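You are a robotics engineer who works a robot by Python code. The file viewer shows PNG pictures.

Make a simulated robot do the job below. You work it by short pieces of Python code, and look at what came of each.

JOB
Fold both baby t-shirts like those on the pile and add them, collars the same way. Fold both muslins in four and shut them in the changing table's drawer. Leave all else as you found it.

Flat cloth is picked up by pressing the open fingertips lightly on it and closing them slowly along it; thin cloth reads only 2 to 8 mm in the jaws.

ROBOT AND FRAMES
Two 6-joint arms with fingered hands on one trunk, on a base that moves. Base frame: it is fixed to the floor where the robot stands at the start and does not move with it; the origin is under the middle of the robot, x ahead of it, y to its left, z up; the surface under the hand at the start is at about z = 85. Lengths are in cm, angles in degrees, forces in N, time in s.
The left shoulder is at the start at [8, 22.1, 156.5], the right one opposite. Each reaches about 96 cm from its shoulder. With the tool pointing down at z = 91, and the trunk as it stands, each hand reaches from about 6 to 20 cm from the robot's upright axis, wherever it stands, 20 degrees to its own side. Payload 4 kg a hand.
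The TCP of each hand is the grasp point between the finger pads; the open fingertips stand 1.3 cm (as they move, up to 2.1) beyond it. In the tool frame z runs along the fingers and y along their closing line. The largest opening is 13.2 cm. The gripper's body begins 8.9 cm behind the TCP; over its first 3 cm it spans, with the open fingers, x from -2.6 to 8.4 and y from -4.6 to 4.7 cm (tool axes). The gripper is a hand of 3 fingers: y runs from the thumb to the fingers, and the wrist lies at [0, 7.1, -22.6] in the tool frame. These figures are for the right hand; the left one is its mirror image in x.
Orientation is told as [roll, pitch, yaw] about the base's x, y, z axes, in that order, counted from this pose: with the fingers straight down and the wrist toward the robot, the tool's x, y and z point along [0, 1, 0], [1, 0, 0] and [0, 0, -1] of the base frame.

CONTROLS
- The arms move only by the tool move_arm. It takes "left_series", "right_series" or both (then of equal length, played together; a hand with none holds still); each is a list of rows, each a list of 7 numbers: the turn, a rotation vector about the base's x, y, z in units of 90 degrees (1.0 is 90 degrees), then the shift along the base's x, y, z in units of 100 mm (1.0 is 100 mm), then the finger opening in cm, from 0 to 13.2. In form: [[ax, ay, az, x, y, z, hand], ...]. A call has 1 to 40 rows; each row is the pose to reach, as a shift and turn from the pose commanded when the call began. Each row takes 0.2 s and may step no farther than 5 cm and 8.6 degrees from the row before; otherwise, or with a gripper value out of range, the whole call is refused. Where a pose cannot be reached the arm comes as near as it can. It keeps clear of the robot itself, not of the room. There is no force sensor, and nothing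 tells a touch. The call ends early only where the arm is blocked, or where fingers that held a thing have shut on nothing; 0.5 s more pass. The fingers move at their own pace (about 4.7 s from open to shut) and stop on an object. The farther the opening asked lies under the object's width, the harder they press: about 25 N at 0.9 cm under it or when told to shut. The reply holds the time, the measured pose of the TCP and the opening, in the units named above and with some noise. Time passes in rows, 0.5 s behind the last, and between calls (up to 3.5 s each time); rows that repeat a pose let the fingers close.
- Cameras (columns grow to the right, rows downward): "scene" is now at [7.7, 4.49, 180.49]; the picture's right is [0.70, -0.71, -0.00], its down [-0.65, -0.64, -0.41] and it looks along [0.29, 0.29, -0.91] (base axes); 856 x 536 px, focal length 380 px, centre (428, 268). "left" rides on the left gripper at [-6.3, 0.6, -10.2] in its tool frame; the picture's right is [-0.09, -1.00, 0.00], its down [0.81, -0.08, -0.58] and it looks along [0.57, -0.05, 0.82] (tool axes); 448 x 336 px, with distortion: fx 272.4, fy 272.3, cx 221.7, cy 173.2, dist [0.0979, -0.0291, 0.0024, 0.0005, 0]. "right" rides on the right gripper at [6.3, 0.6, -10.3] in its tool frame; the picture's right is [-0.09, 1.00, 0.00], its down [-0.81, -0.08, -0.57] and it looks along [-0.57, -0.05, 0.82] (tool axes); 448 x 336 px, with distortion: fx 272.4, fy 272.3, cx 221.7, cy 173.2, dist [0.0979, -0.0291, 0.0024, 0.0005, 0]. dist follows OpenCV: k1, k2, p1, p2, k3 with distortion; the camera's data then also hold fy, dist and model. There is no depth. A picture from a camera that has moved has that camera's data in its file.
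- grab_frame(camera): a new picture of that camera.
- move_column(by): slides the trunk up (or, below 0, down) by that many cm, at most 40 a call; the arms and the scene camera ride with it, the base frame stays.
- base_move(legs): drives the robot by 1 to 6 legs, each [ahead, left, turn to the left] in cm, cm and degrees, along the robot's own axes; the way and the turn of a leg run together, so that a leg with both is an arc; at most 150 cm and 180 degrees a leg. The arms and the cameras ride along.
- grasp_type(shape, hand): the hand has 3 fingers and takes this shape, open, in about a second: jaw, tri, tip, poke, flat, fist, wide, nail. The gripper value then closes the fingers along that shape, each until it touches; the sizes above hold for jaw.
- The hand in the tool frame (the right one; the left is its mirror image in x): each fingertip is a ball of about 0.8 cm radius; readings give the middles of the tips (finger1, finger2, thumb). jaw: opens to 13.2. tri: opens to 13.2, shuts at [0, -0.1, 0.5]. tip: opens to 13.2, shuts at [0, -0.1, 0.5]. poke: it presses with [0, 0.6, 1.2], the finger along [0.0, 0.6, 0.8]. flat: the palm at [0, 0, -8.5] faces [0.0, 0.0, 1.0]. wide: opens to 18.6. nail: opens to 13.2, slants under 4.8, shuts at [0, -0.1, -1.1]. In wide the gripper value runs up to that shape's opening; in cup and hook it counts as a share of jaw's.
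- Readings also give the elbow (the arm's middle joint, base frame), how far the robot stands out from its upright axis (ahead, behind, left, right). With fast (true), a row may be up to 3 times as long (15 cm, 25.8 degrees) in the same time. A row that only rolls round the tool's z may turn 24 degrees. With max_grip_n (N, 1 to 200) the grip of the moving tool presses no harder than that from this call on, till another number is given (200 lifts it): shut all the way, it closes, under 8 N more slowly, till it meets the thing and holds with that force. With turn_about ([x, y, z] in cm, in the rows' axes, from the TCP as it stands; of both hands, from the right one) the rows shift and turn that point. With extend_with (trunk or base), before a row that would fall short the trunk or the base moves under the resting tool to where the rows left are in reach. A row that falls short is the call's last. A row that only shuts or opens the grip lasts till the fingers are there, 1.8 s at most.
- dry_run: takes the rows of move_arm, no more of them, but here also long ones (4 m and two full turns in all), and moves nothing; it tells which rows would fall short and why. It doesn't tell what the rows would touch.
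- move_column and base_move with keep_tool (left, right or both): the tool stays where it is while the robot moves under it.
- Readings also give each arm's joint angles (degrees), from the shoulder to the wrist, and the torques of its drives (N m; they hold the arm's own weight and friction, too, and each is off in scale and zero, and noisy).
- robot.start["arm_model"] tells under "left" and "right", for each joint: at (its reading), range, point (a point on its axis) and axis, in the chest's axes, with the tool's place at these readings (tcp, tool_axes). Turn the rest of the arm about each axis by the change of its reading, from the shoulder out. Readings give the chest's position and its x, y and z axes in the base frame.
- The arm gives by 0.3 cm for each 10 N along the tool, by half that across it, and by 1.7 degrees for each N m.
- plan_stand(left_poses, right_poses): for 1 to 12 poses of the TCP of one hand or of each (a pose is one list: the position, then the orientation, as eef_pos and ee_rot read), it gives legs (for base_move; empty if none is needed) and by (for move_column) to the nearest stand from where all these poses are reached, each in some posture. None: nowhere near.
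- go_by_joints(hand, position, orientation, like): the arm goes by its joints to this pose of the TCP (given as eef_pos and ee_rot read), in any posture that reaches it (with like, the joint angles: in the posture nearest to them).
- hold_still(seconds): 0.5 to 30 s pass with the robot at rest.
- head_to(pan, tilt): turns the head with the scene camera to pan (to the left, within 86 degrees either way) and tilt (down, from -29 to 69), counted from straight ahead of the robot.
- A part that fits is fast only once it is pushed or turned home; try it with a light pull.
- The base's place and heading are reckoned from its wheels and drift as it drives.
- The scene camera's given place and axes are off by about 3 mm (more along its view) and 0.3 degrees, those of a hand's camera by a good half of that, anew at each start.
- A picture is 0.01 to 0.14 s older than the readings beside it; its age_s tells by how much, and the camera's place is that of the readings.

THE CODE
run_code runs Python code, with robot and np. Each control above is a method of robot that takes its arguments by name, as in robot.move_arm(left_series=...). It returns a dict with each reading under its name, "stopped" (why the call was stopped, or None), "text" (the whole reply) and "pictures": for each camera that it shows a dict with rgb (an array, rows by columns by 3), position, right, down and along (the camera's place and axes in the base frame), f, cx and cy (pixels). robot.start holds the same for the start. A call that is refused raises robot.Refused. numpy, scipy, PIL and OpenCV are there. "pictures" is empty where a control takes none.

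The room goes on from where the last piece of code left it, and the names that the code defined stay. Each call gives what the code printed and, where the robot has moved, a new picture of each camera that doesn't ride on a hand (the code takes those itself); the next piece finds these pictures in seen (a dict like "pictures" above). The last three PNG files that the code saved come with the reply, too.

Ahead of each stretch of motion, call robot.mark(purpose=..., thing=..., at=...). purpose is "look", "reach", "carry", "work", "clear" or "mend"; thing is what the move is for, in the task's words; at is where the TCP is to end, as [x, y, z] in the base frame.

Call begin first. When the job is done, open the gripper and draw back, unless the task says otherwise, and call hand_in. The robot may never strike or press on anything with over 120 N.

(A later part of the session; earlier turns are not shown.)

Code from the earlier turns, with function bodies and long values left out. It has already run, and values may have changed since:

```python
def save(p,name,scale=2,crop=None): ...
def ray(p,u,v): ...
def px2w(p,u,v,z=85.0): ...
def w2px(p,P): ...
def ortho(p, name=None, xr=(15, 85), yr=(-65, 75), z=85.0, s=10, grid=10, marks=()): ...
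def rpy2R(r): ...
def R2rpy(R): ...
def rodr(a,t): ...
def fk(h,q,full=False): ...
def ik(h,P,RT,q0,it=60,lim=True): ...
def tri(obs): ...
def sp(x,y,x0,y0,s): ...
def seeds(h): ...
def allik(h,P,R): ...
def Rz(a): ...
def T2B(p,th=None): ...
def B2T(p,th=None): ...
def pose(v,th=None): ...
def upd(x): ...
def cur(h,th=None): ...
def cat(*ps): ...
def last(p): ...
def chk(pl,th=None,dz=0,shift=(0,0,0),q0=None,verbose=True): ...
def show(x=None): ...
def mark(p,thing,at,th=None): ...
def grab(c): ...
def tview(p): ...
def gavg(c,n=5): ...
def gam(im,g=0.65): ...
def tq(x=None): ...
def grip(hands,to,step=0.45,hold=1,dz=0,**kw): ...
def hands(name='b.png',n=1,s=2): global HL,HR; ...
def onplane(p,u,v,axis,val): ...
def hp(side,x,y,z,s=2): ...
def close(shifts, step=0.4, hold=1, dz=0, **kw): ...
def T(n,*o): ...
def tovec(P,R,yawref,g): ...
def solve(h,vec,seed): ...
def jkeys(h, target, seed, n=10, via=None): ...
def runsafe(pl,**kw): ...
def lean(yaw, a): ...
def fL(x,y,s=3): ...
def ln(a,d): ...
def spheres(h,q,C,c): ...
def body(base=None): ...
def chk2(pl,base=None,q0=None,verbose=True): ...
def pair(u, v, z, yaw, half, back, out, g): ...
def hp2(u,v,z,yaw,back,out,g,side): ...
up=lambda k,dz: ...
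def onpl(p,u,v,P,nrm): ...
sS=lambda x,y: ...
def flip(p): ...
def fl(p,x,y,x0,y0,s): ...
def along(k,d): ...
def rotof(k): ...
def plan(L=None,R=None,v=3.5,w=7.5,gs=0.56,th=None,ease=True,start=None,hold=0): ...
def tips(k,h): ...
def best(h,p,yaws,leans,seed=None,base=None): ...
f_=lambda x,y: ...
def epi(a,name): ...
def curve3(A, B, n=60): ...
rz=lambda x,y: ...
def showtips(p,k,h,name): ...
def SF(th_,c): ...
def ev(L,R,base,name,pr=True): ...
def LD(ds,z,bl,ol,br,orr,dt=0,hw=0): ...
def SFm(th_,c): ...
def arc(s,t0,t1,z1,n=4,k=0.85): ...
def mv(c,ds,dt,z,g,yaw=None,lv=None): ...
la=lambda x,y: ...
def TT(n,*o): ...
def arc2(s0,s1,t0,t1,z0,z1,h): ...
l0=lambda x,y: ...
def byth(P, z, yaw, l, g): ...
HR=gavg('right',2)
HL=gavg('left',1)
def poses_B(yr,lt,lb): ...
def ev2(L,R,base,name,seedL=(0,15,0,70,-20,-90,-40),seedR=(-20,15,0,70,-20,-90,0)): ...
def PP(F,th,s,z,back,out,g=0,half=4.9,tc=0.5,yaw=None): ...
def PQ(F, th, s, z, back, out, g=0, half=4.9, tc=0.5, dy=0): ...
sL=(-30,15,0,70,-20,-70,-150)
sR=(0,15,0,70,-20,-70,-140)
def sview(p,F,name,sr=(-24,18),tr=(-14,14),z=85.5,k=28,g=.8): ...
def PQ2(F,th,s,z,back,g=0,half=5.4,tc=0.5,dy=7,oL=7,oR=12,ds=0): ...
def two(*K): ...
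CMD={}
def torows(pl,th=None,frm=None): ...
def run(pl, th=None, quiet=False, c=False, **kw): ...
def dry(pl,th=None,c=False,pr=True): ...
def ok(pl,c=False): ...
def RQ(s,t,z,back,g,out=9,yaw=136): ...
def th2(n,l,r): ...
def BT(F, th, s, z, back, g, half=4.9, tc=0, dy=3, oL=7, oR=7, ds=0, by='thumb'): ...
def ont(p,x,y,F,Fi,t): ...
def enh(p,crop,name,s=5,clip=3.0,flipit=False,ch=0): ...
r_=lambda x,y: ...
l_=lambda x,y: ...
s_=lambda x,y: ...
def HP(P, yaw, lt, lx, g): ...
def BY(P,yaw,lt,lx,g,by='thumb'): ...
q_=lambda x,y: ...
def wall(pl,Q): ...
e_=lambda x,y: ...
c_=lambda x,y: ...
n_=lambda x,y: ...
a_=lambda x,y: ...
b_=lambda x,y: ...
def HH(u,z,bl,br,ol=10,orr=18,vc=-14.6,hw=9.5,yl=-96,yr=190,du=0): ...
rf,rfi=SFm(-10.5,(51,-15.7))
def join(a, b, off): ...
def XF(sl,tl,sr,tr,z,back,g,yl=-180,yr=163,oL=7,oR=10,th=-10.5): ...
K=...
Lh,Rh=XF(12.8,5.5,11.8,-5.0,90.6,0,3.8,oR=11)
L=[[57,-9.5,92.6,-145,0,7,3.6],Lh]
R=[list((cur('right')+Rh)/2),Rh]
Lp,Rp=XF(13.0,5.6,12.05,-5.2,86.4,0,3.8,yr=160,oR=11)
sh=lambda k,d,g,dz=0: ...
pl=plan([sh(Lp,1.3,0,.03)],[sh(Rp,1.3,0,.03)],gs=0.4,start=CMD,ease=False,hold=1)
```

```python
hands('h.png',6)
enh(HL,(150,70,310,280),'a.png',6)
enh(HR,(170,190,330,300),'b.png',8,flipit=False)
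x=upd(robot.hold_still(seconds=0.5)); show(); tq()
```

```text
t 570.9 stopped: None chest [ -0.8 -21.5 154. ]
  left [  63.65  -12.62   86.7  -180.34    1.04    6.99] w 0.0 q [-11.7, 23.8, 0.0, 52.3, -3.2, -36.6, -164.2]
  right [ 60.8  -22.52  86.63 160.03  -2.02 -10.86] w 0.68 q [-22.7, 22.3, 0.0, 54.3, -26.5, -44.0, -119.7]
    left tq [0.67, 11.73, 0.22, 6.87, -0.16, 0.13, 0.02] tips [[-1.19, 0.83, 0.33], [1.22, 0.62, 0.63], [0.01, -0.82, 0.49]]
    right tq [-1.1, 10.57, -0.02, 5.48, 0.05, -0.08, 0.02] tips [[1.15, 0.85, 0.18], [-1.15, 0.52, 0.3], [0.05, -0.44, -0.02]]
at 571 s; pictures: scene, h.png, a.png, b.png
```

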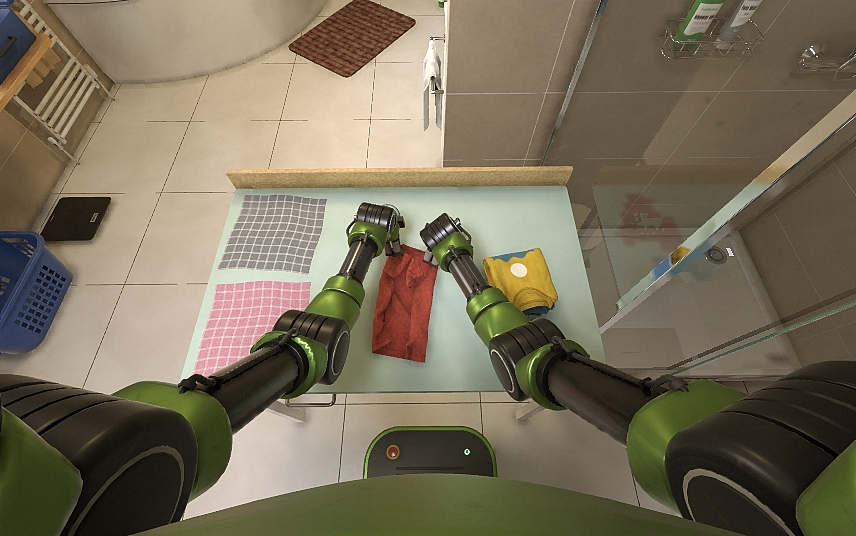

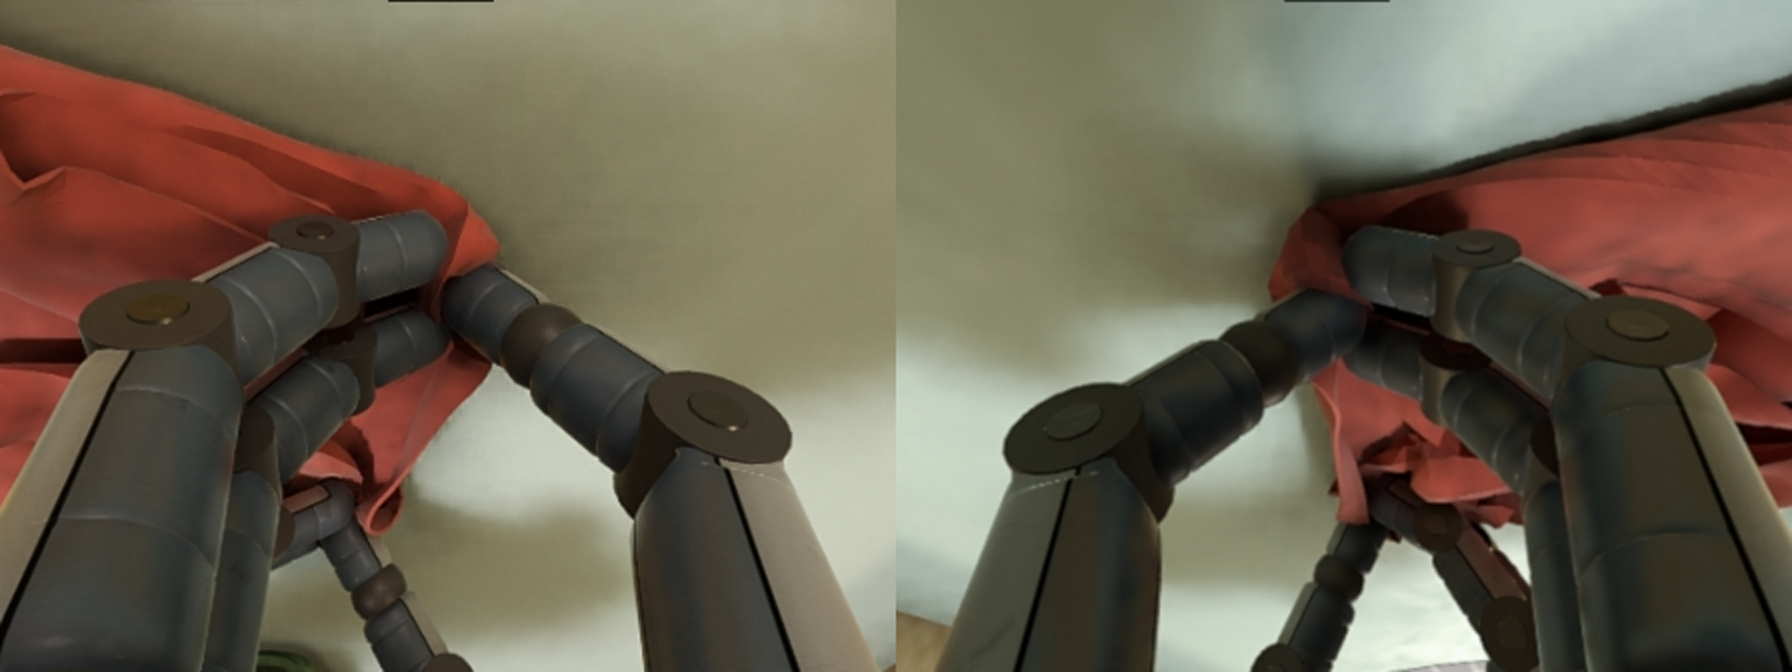

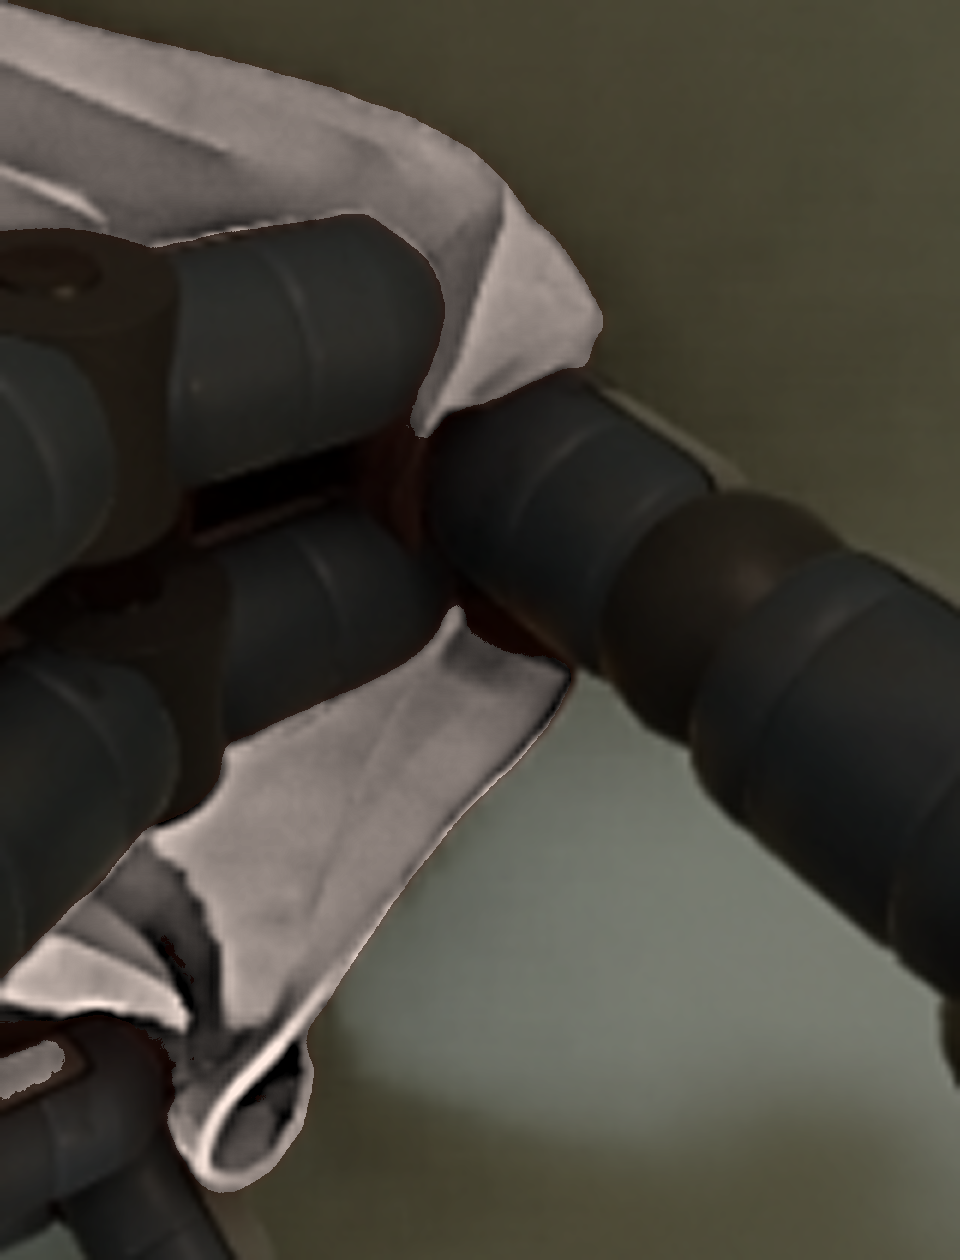

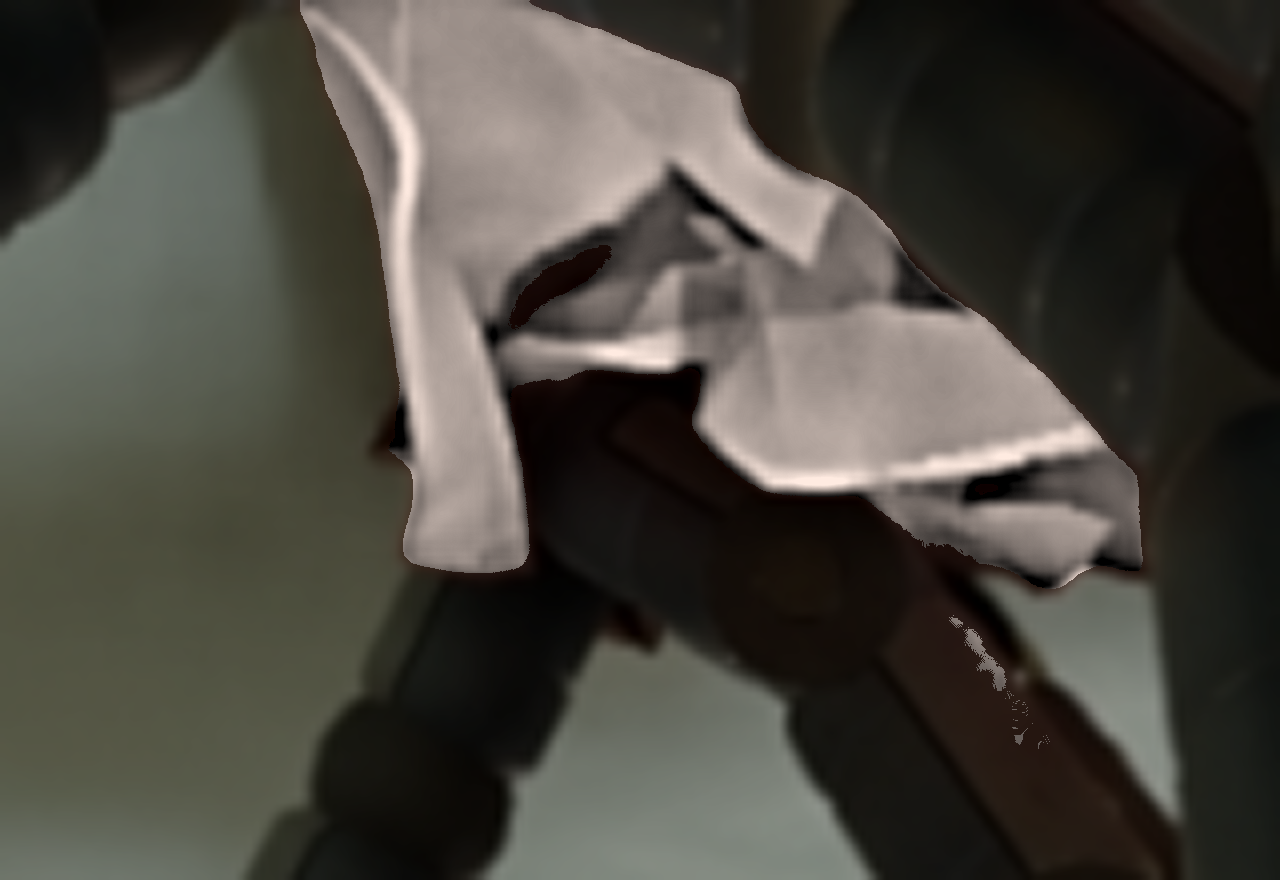

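```python
f=tips(CMD['left'],'left')[:2].mean(0); print(f,rfi(f))
def LF(z,lt,g,du=0): return BY((f[0]+du,f[1],z),-180,lt,-7,g,'f')
print(np.round(LF(86,0,0),2),np.round(CMD['left'],2))
K=[LF(86.0,0,2.2),LF(86.0,2,4.0),LF(86.1,7,4.0)]
print([tips(k,'left')[2] for k in K])
pl=plan(K,None,gs=.55,w=3,start=CMD,ease=False); chk2(pl)
mark('mend','red t-shirt: left shoulder',K[-1])
run(pl,c=True); tq()
hands('h.png',4); enh(HL,(150,70,310,280),'a.png',6)
```

```text
[ 62.7  -12.6   85.95] [10.9  5.2]
[  63.5   -12.54   86.5  -180.     -0.      7.      0.  ] [  63.5   -12.56   86.43 -180.      1.28    6.88    0.  ]
[array([ 66.5, -12.6,  86.1]), array([ 68.3, -12.6,  85.9]), array([ 68.3, -12.6,  85.5])]
left 9 rows; bad [] err 0.0 min [ -11.   25.   31.   -3.  -35. -167.] max [ -10.   36.   50.   -0.  -33. -164.] step 7.0
  gap (np.float64(0.8), 0, 'wrist', 'wrist') rightmost (np.float64(-49.7), 0, 'upper') lowest (np.float64(93.8), 8, 'palm')
t 573.2 stopped: None chest [ -0.8 -21.5 154. ]
  left [  65.92  -12.64   86.69 -180.12    6.03    7.16] w 4.1 q [-10.7, 34.3, 0.0, 35.5, -0.6, -35.1, -166.4]
  right [ 60.77 -22.52  86.64 160.03  -2.02 -10.86] w 0.68 q [-22.7, 22.3, 0.0, 54.3, -26.5, -44.0, -119.6]
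    left tq [0.08, 11.66, 0.58, 5.17, -0.21, -0.23, 0.07] tips [[-1.17, 3.3, 0.59], [1.12, 2.81, 0.5], [0.03, -2.73, 0.28]]
    right tq [0.3, 11.53, -0.01, 4.77, -0.02, -0.06, 0.07] tips [[1.15, 0.85, 0.18], [-1.15, 0.52, 0.3], [0.05, -0.44, -0.02]]
at 574 s; pictures: scene, h.png, a.png
```

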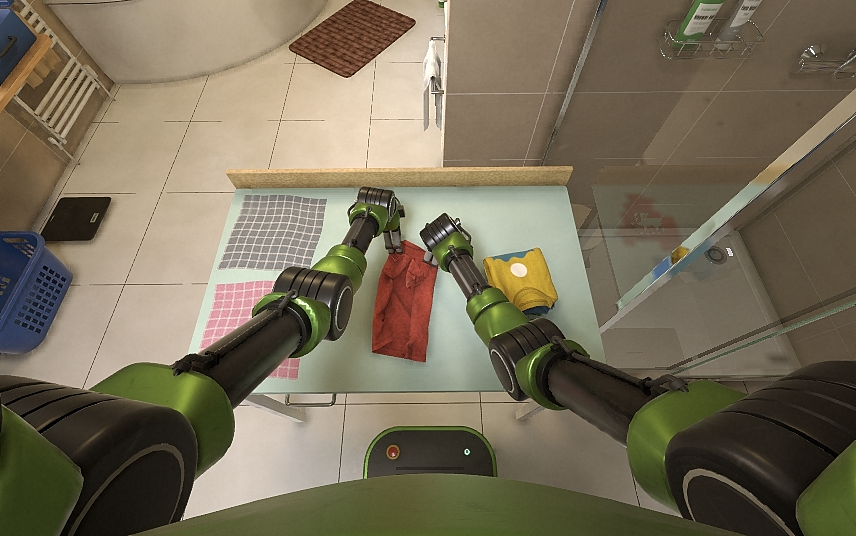

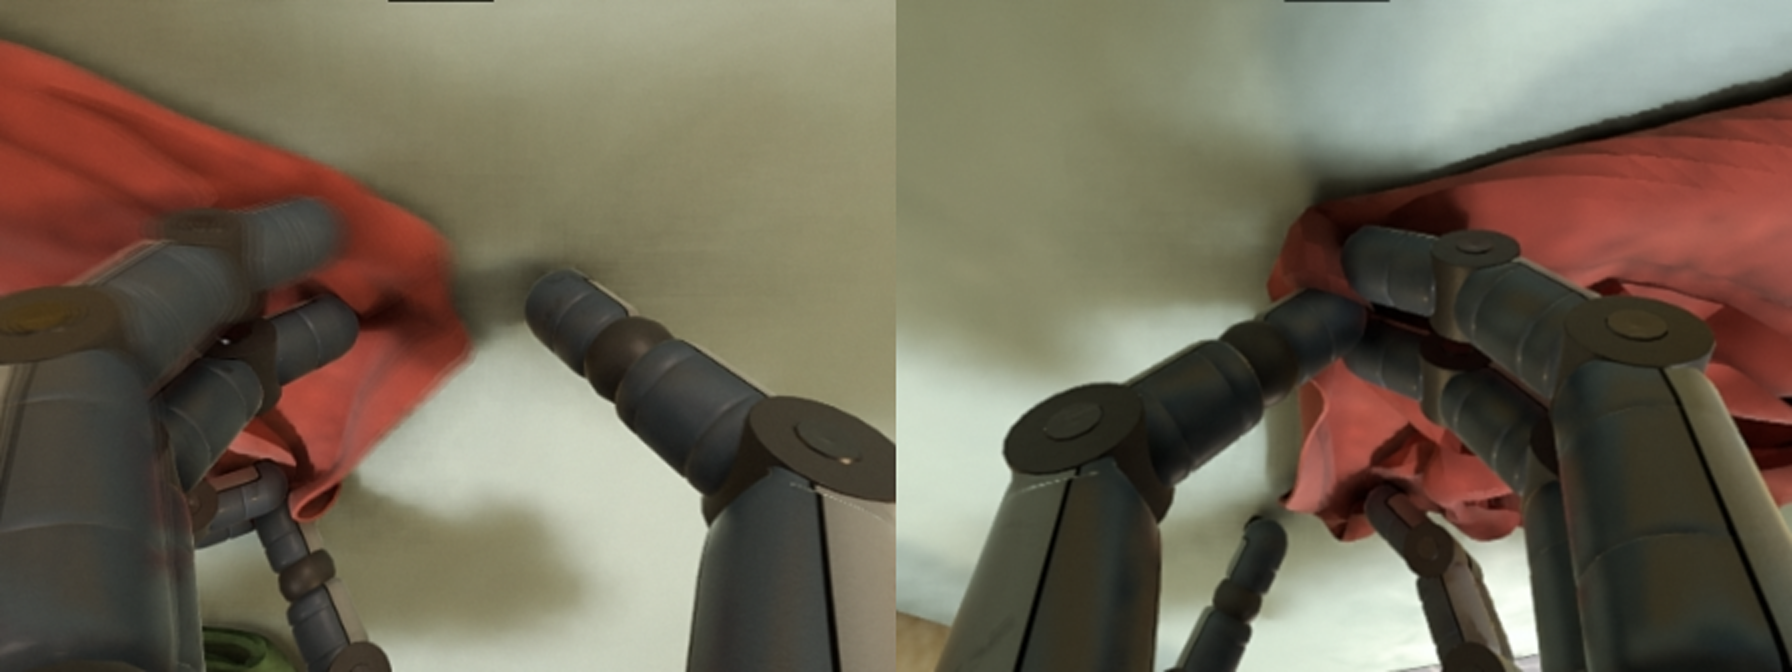

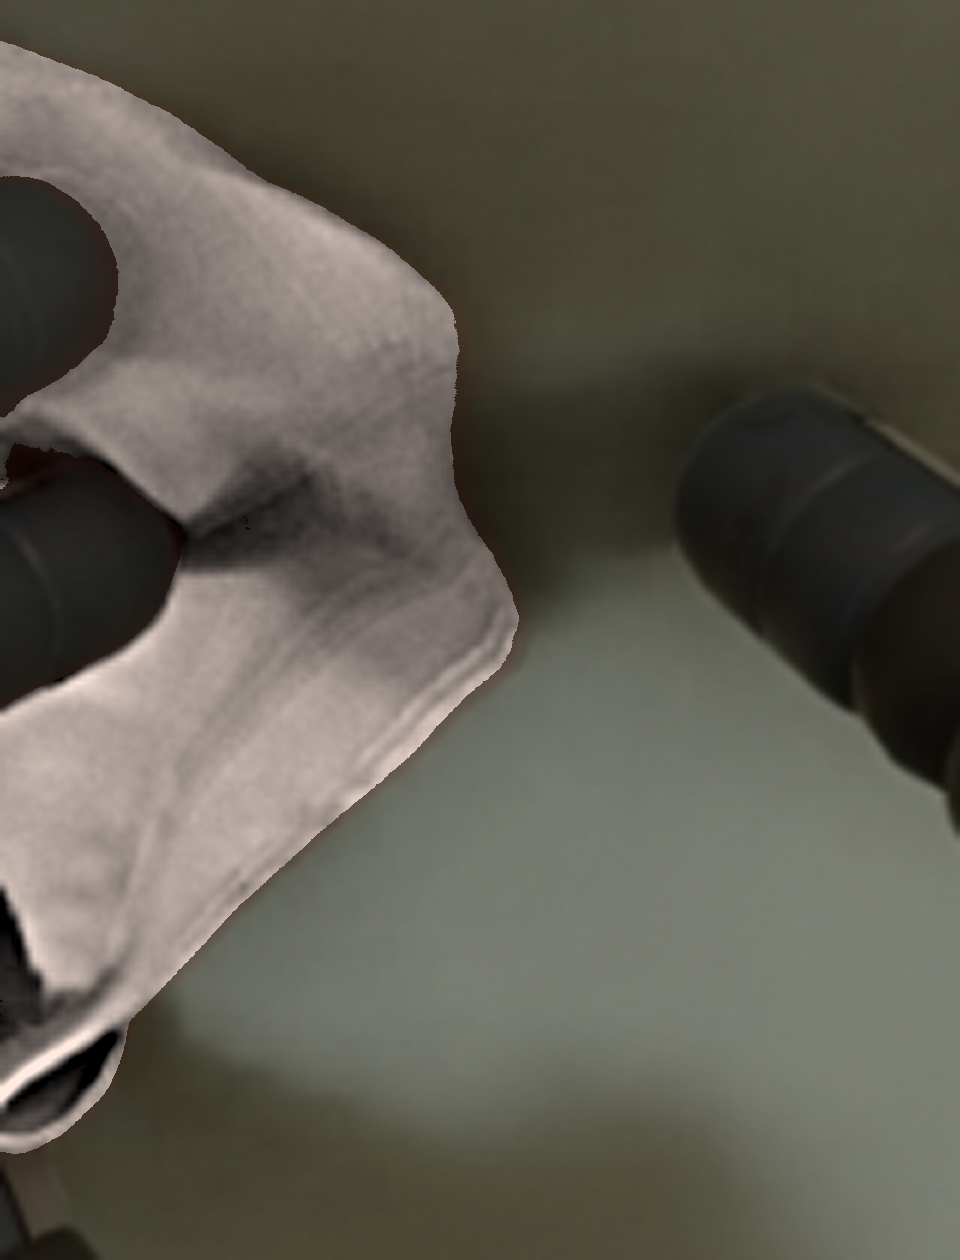

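```python
hands('h.png',6); enh(HL,(110,70,310,280),'a.png',6); enh(HR,(170,190,330,300),'b.png',8)
print(np.round(CMD['left'],2))
for n,x,y in [('corner',452,245),('notch',452,300),('colL',470,348)]: print(n,rfi(hp('l',x,y,85.3)),rfi(hp('l',x,y,86.3)))
```

```text
[  65.54  -12.56   86.25 -180.      7.      7.      4.  ]
corner [13.8  6.5] [13.7  7.1]
notch [14.2  5.1] [14.2  5.8]
colL [15.2  3.7] [14.9  4.6]
at 574 s; pictures: h.png, a.png, b.png
```

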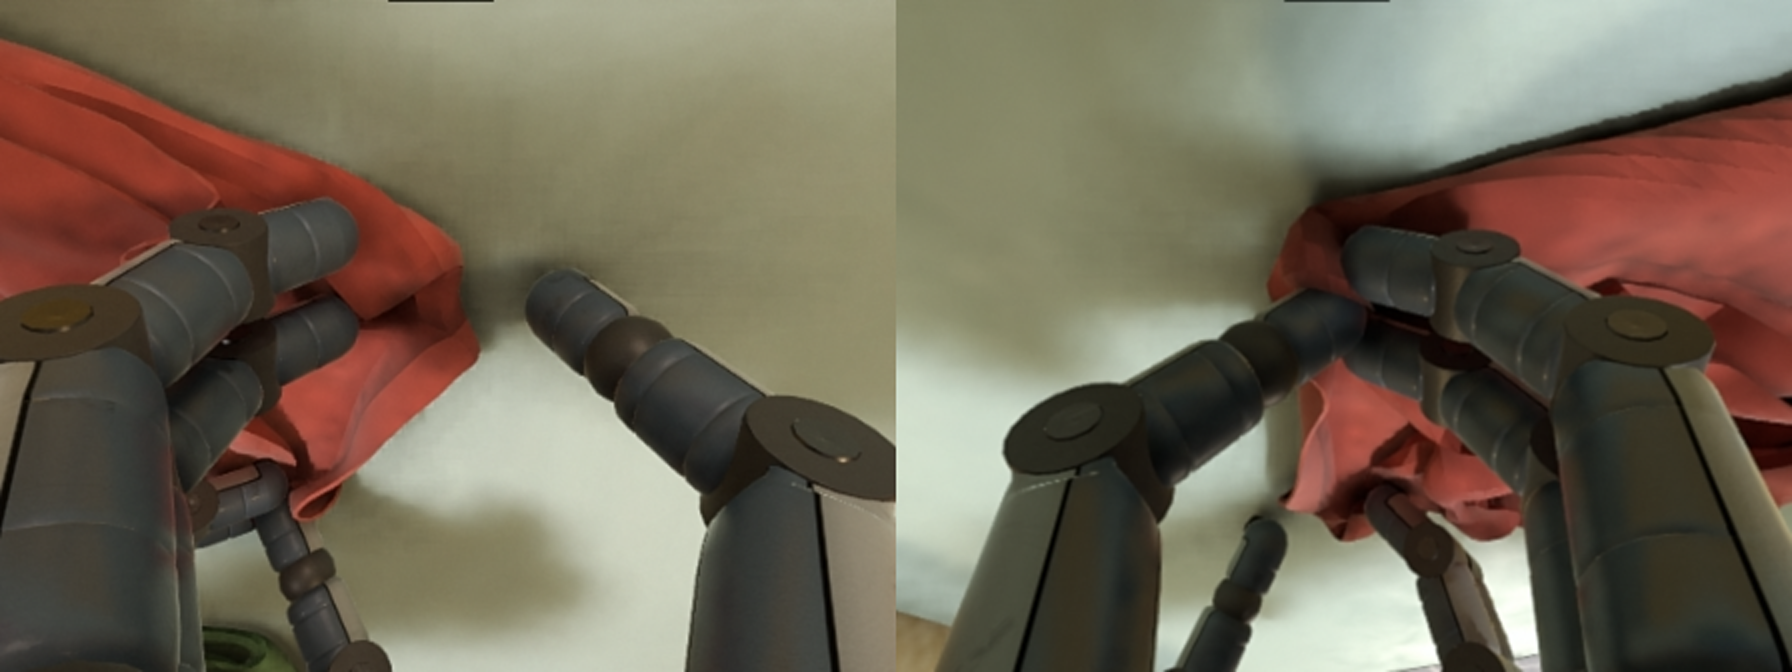

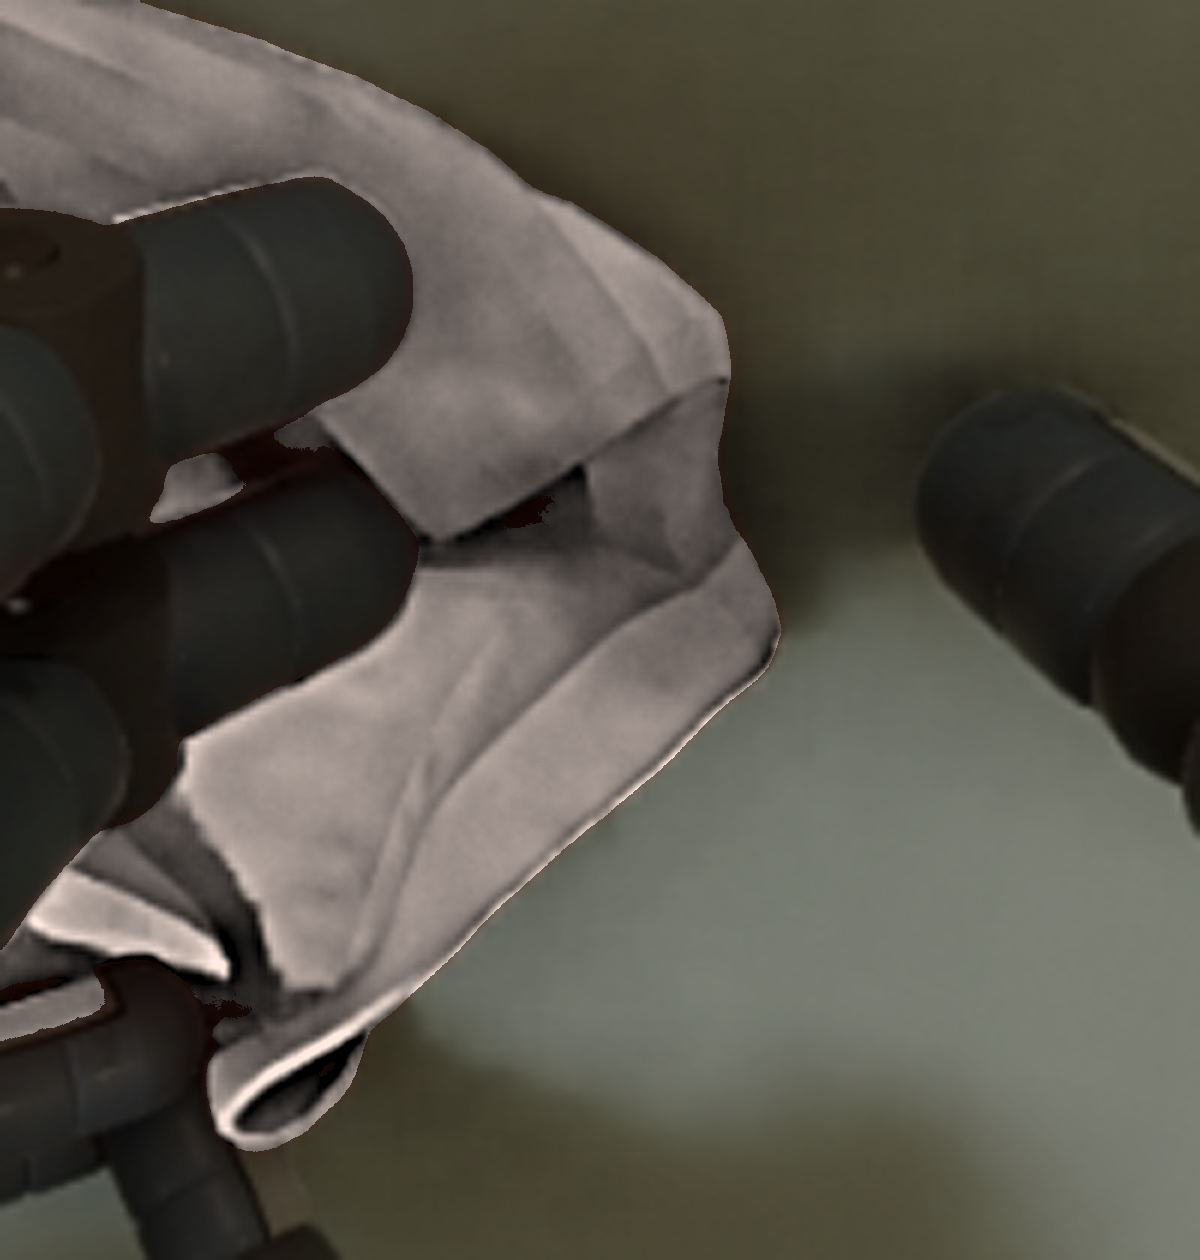

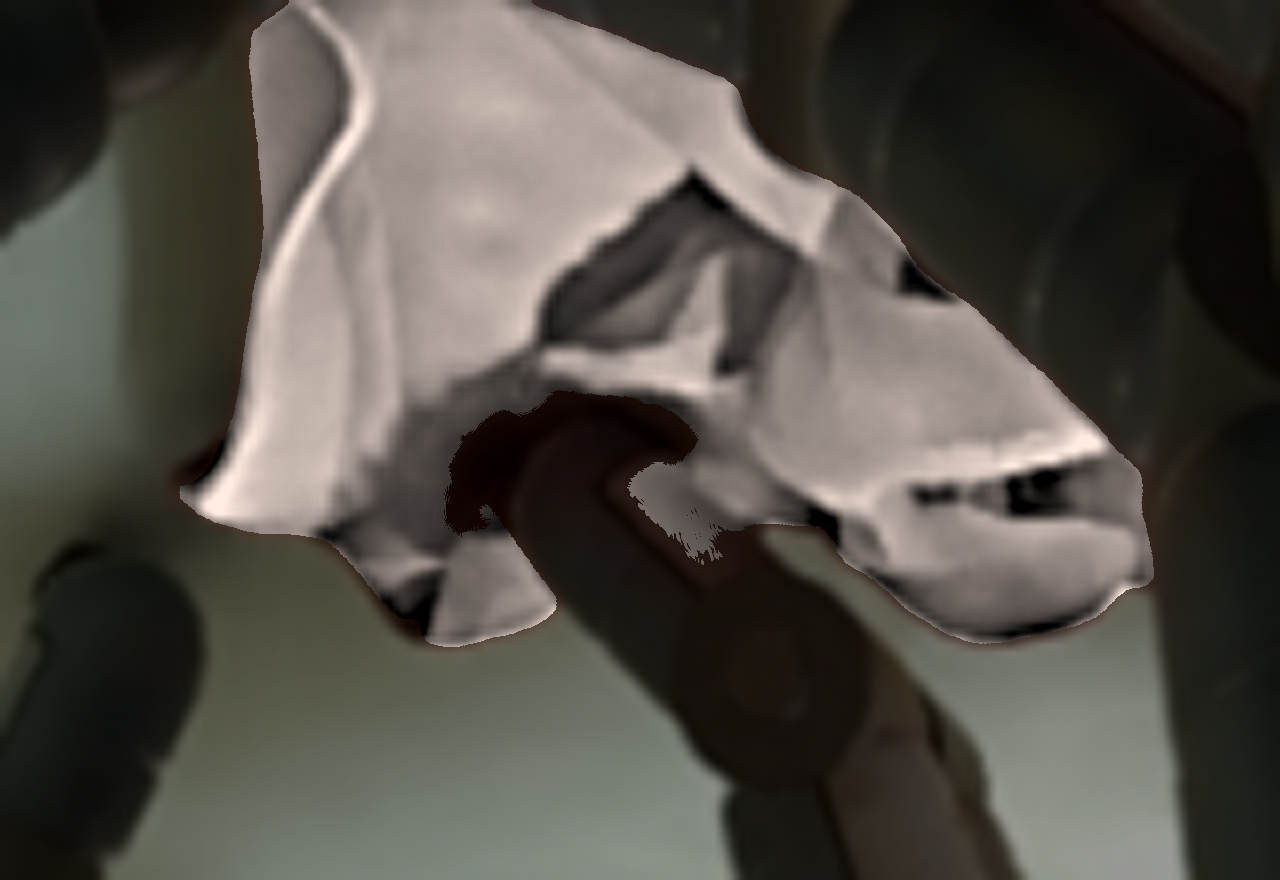

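```python
K=[LF(87.0,6,4.0,-0.5),LF(86.9,5,4.0,-1.35),LF(85.9,4.5,4.0,-1.4)]
p1=plan(K,None,v=.9,start=CMD,ease=False)
p2=plan([LF(85.9,5.5,2.0,-1.4),LF(85.9,7,0,-1.3)],None,gs=.4,start=last(p1),ease=False,hold=2)
pl=cat(p1,p2); chk2(pl)
if ok(pl,True):
    run(pl,c=True); tq()
    hands('h.png',4); enh(HL,(130,70,310,280),'a.png',6)
```

```text
left 17 rows; bad [] err 0.0 min [ -11.   27.   37.   -1.  -41. -167.] max [ -11.   34.   48.   -0.  -36. -166.] step 6.0
  gap (np.float64(1.4), 12, 'wrist', 'wrist') rightmost (np.float64(-49.7), 0, 'upper') lowest (np.float64(93.8), 10, 'palm')
every row is in reach
t 577.6 stopped: None chest [ -0.8 -21.5 154. ]
  left [  62.35  -12.64   86.55 -180.29    6.75    6.93] w 0.83 q [-11.5, 25.5, 0.0, 50.3, -1.0, -41.8, -165.7]
  right [ 60.78 -22.52  86.63 160.02  -1.93 -10.89] w 0.68 q [-22.7, 22.2, 0.0, 54.4, -26.5, -44.1, -119.7]
    left tq [0.03, 13.18, 0.28, 6.61, -0.1, -0.01, 0.11] tips [[-1.22, 0.59, 0.3], [1.12, 0.53, 0.28], [-0.02, -0.83, 0.12]]
    right tq [-0.56, 11.83, 0.02, 5.62, 0.09, -0.02, 0.03] tips [[1.15, 0.85, 0.18], [-1.15, 0.52, 0.3], [0.05, -0.44, -0.02]]
at 578 s; pictures: scene, h.png, a.png
```

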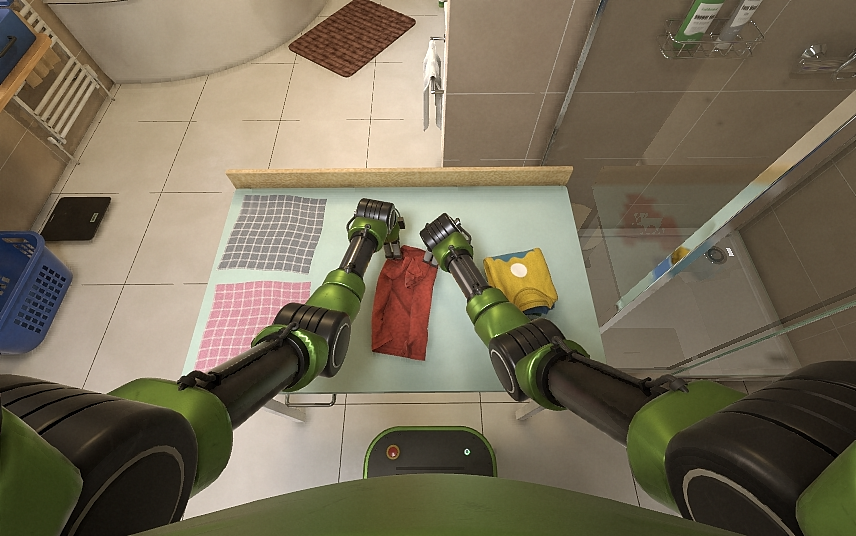

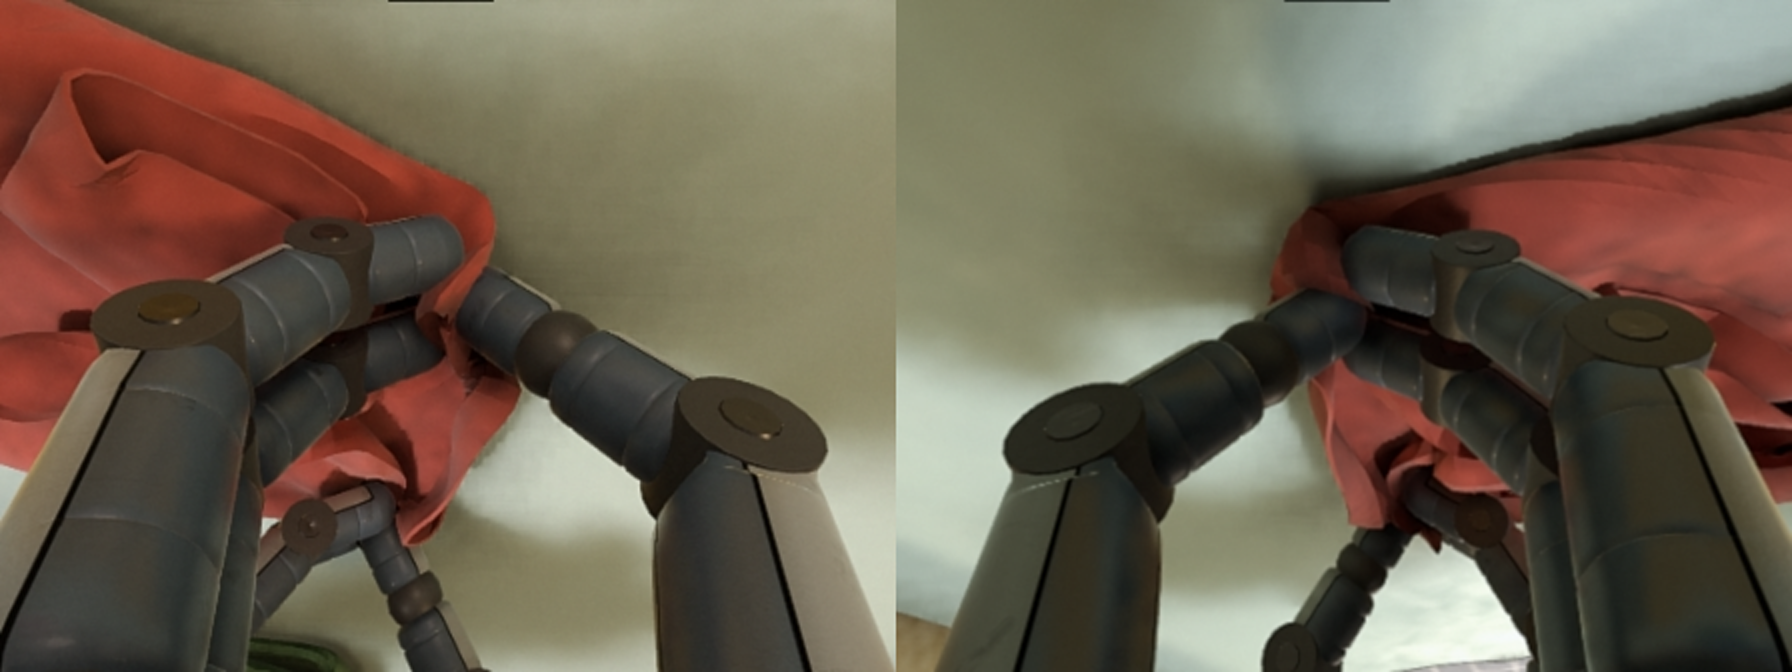

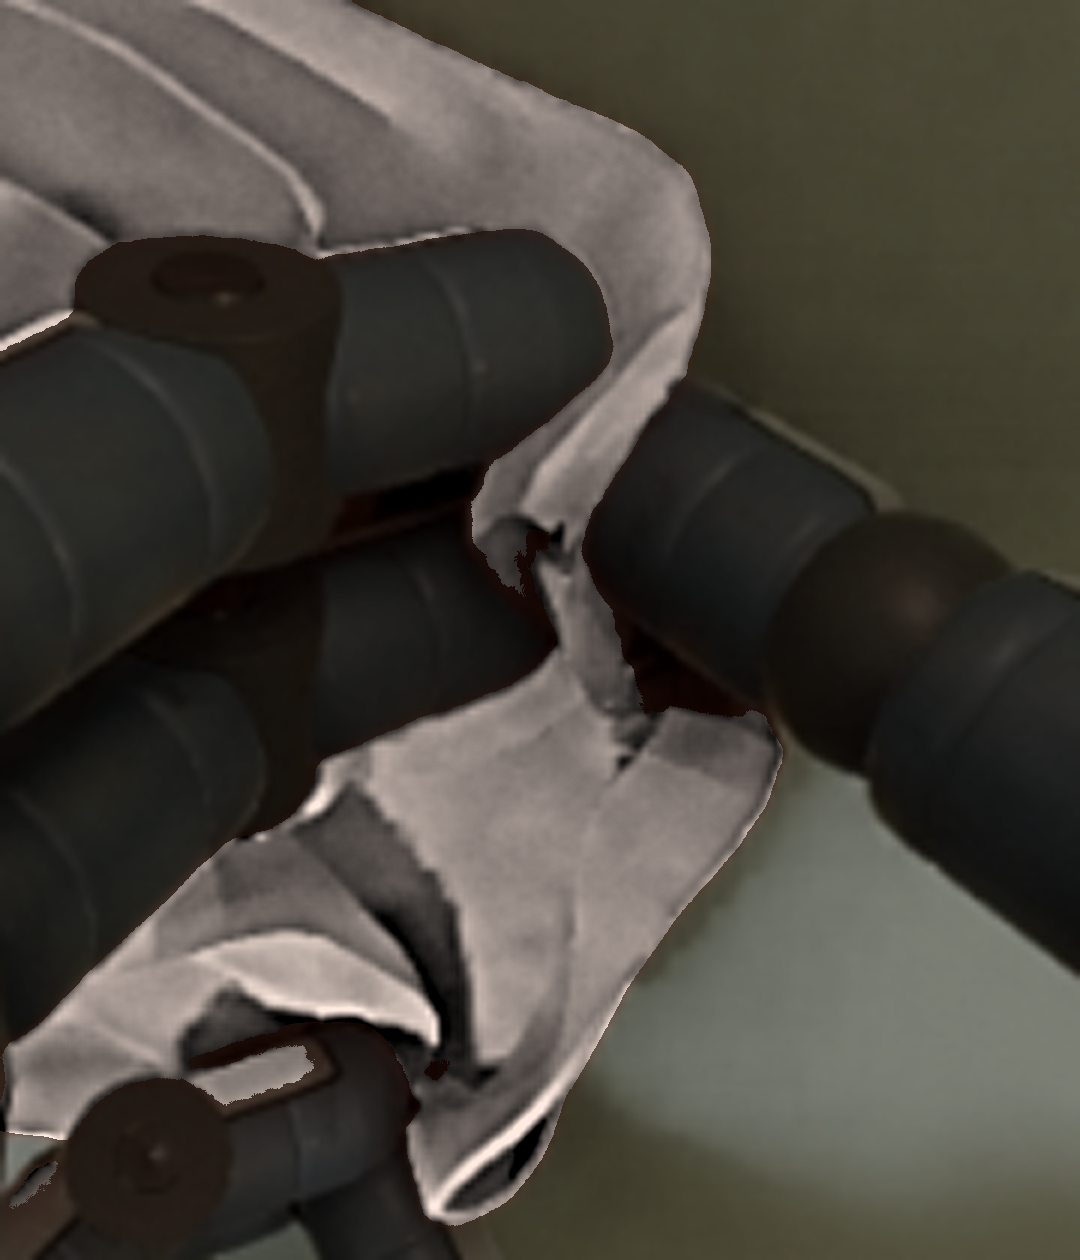

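```python
S=gavg('scene',5); sview(S,rf,'o2.png',(-22,18),(-14,14),85.4,24)
print(rfi(CMD['left']),rfi(CMD['right']))
K=[XF(9.6,5.1,9.5,-4.9,89.3,-2,0,yr=161,oR=11),XF(5.8,5.1,5.6,-5.0,94.5,0,0,yr=162,oR=11),XF(-1.5,4.9,-1.7,-5.3,97.8,3,0,yr=164,oR=11),XF(-8.3,4.6,-8.4,-5.7,96.0,8,0,yl=-182,yr=165,oR=10),XF(-12.2,4.4,-12.3,-5.9,91.8,13,0,yl=-183,yr=166,oR=9)]
K[0][0][4]=5;K[1][0][4]=2.5
pl=plan(*two(*K),v=2.0,start=CMD); Q=chk2(pl)
if ok(pl,True):
    mark('work','red t-shirt: fold shoulders down to the hem',XF(-14,4.4,-14,-5.9,88.8,13,0)[0])
    run(pl,c=True)
    hands('h.png',4)
    S=gavg('scene',5); sview(S,rf,'o.png',(-24,10),(-16,16),85.4,28)
```

```text
[10.5  5.2] [10.8 -5. ]
left 17 rows; bad [] err 0.0 min [ -15.  -24.   53.   -6.  -61. -166.] max [ -11.   25.  113.   -1.  -34. -162.] step 8.0
right 17 rows; bad [] err 0.0 min [ -52.  -12.   56.  -49.  -67. -127.] max [-23.  22. 105. -22. -46. -98.] step 6.0
  gap (np.float64(0.4), 2, 'wrist', 'wrist') rightmost (np.float64(-54.7), 16, 'elbow') lowest (np.float64(94.8), 0, 'cam')
every row is in reach
t 582.3 stopped: None chest [ -1.  -21.5 154. ]
  left [  39.75   -9.21   91.85 -183.07  -11.75    9.61] w 0.79 q [-15.1, -24.2, 0.0, 110.4, -6.2, -33.5, -161.0]
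  right [ 37.91 -19.17  91.8  165.64 -14.17  -6.34] w 0.43 q [-51.8, -11.6, 0.0, 100.6, -48.5, -64.1, -98.0]
at 582 s; pictures: scene, o2.png, h.png, o.png
```

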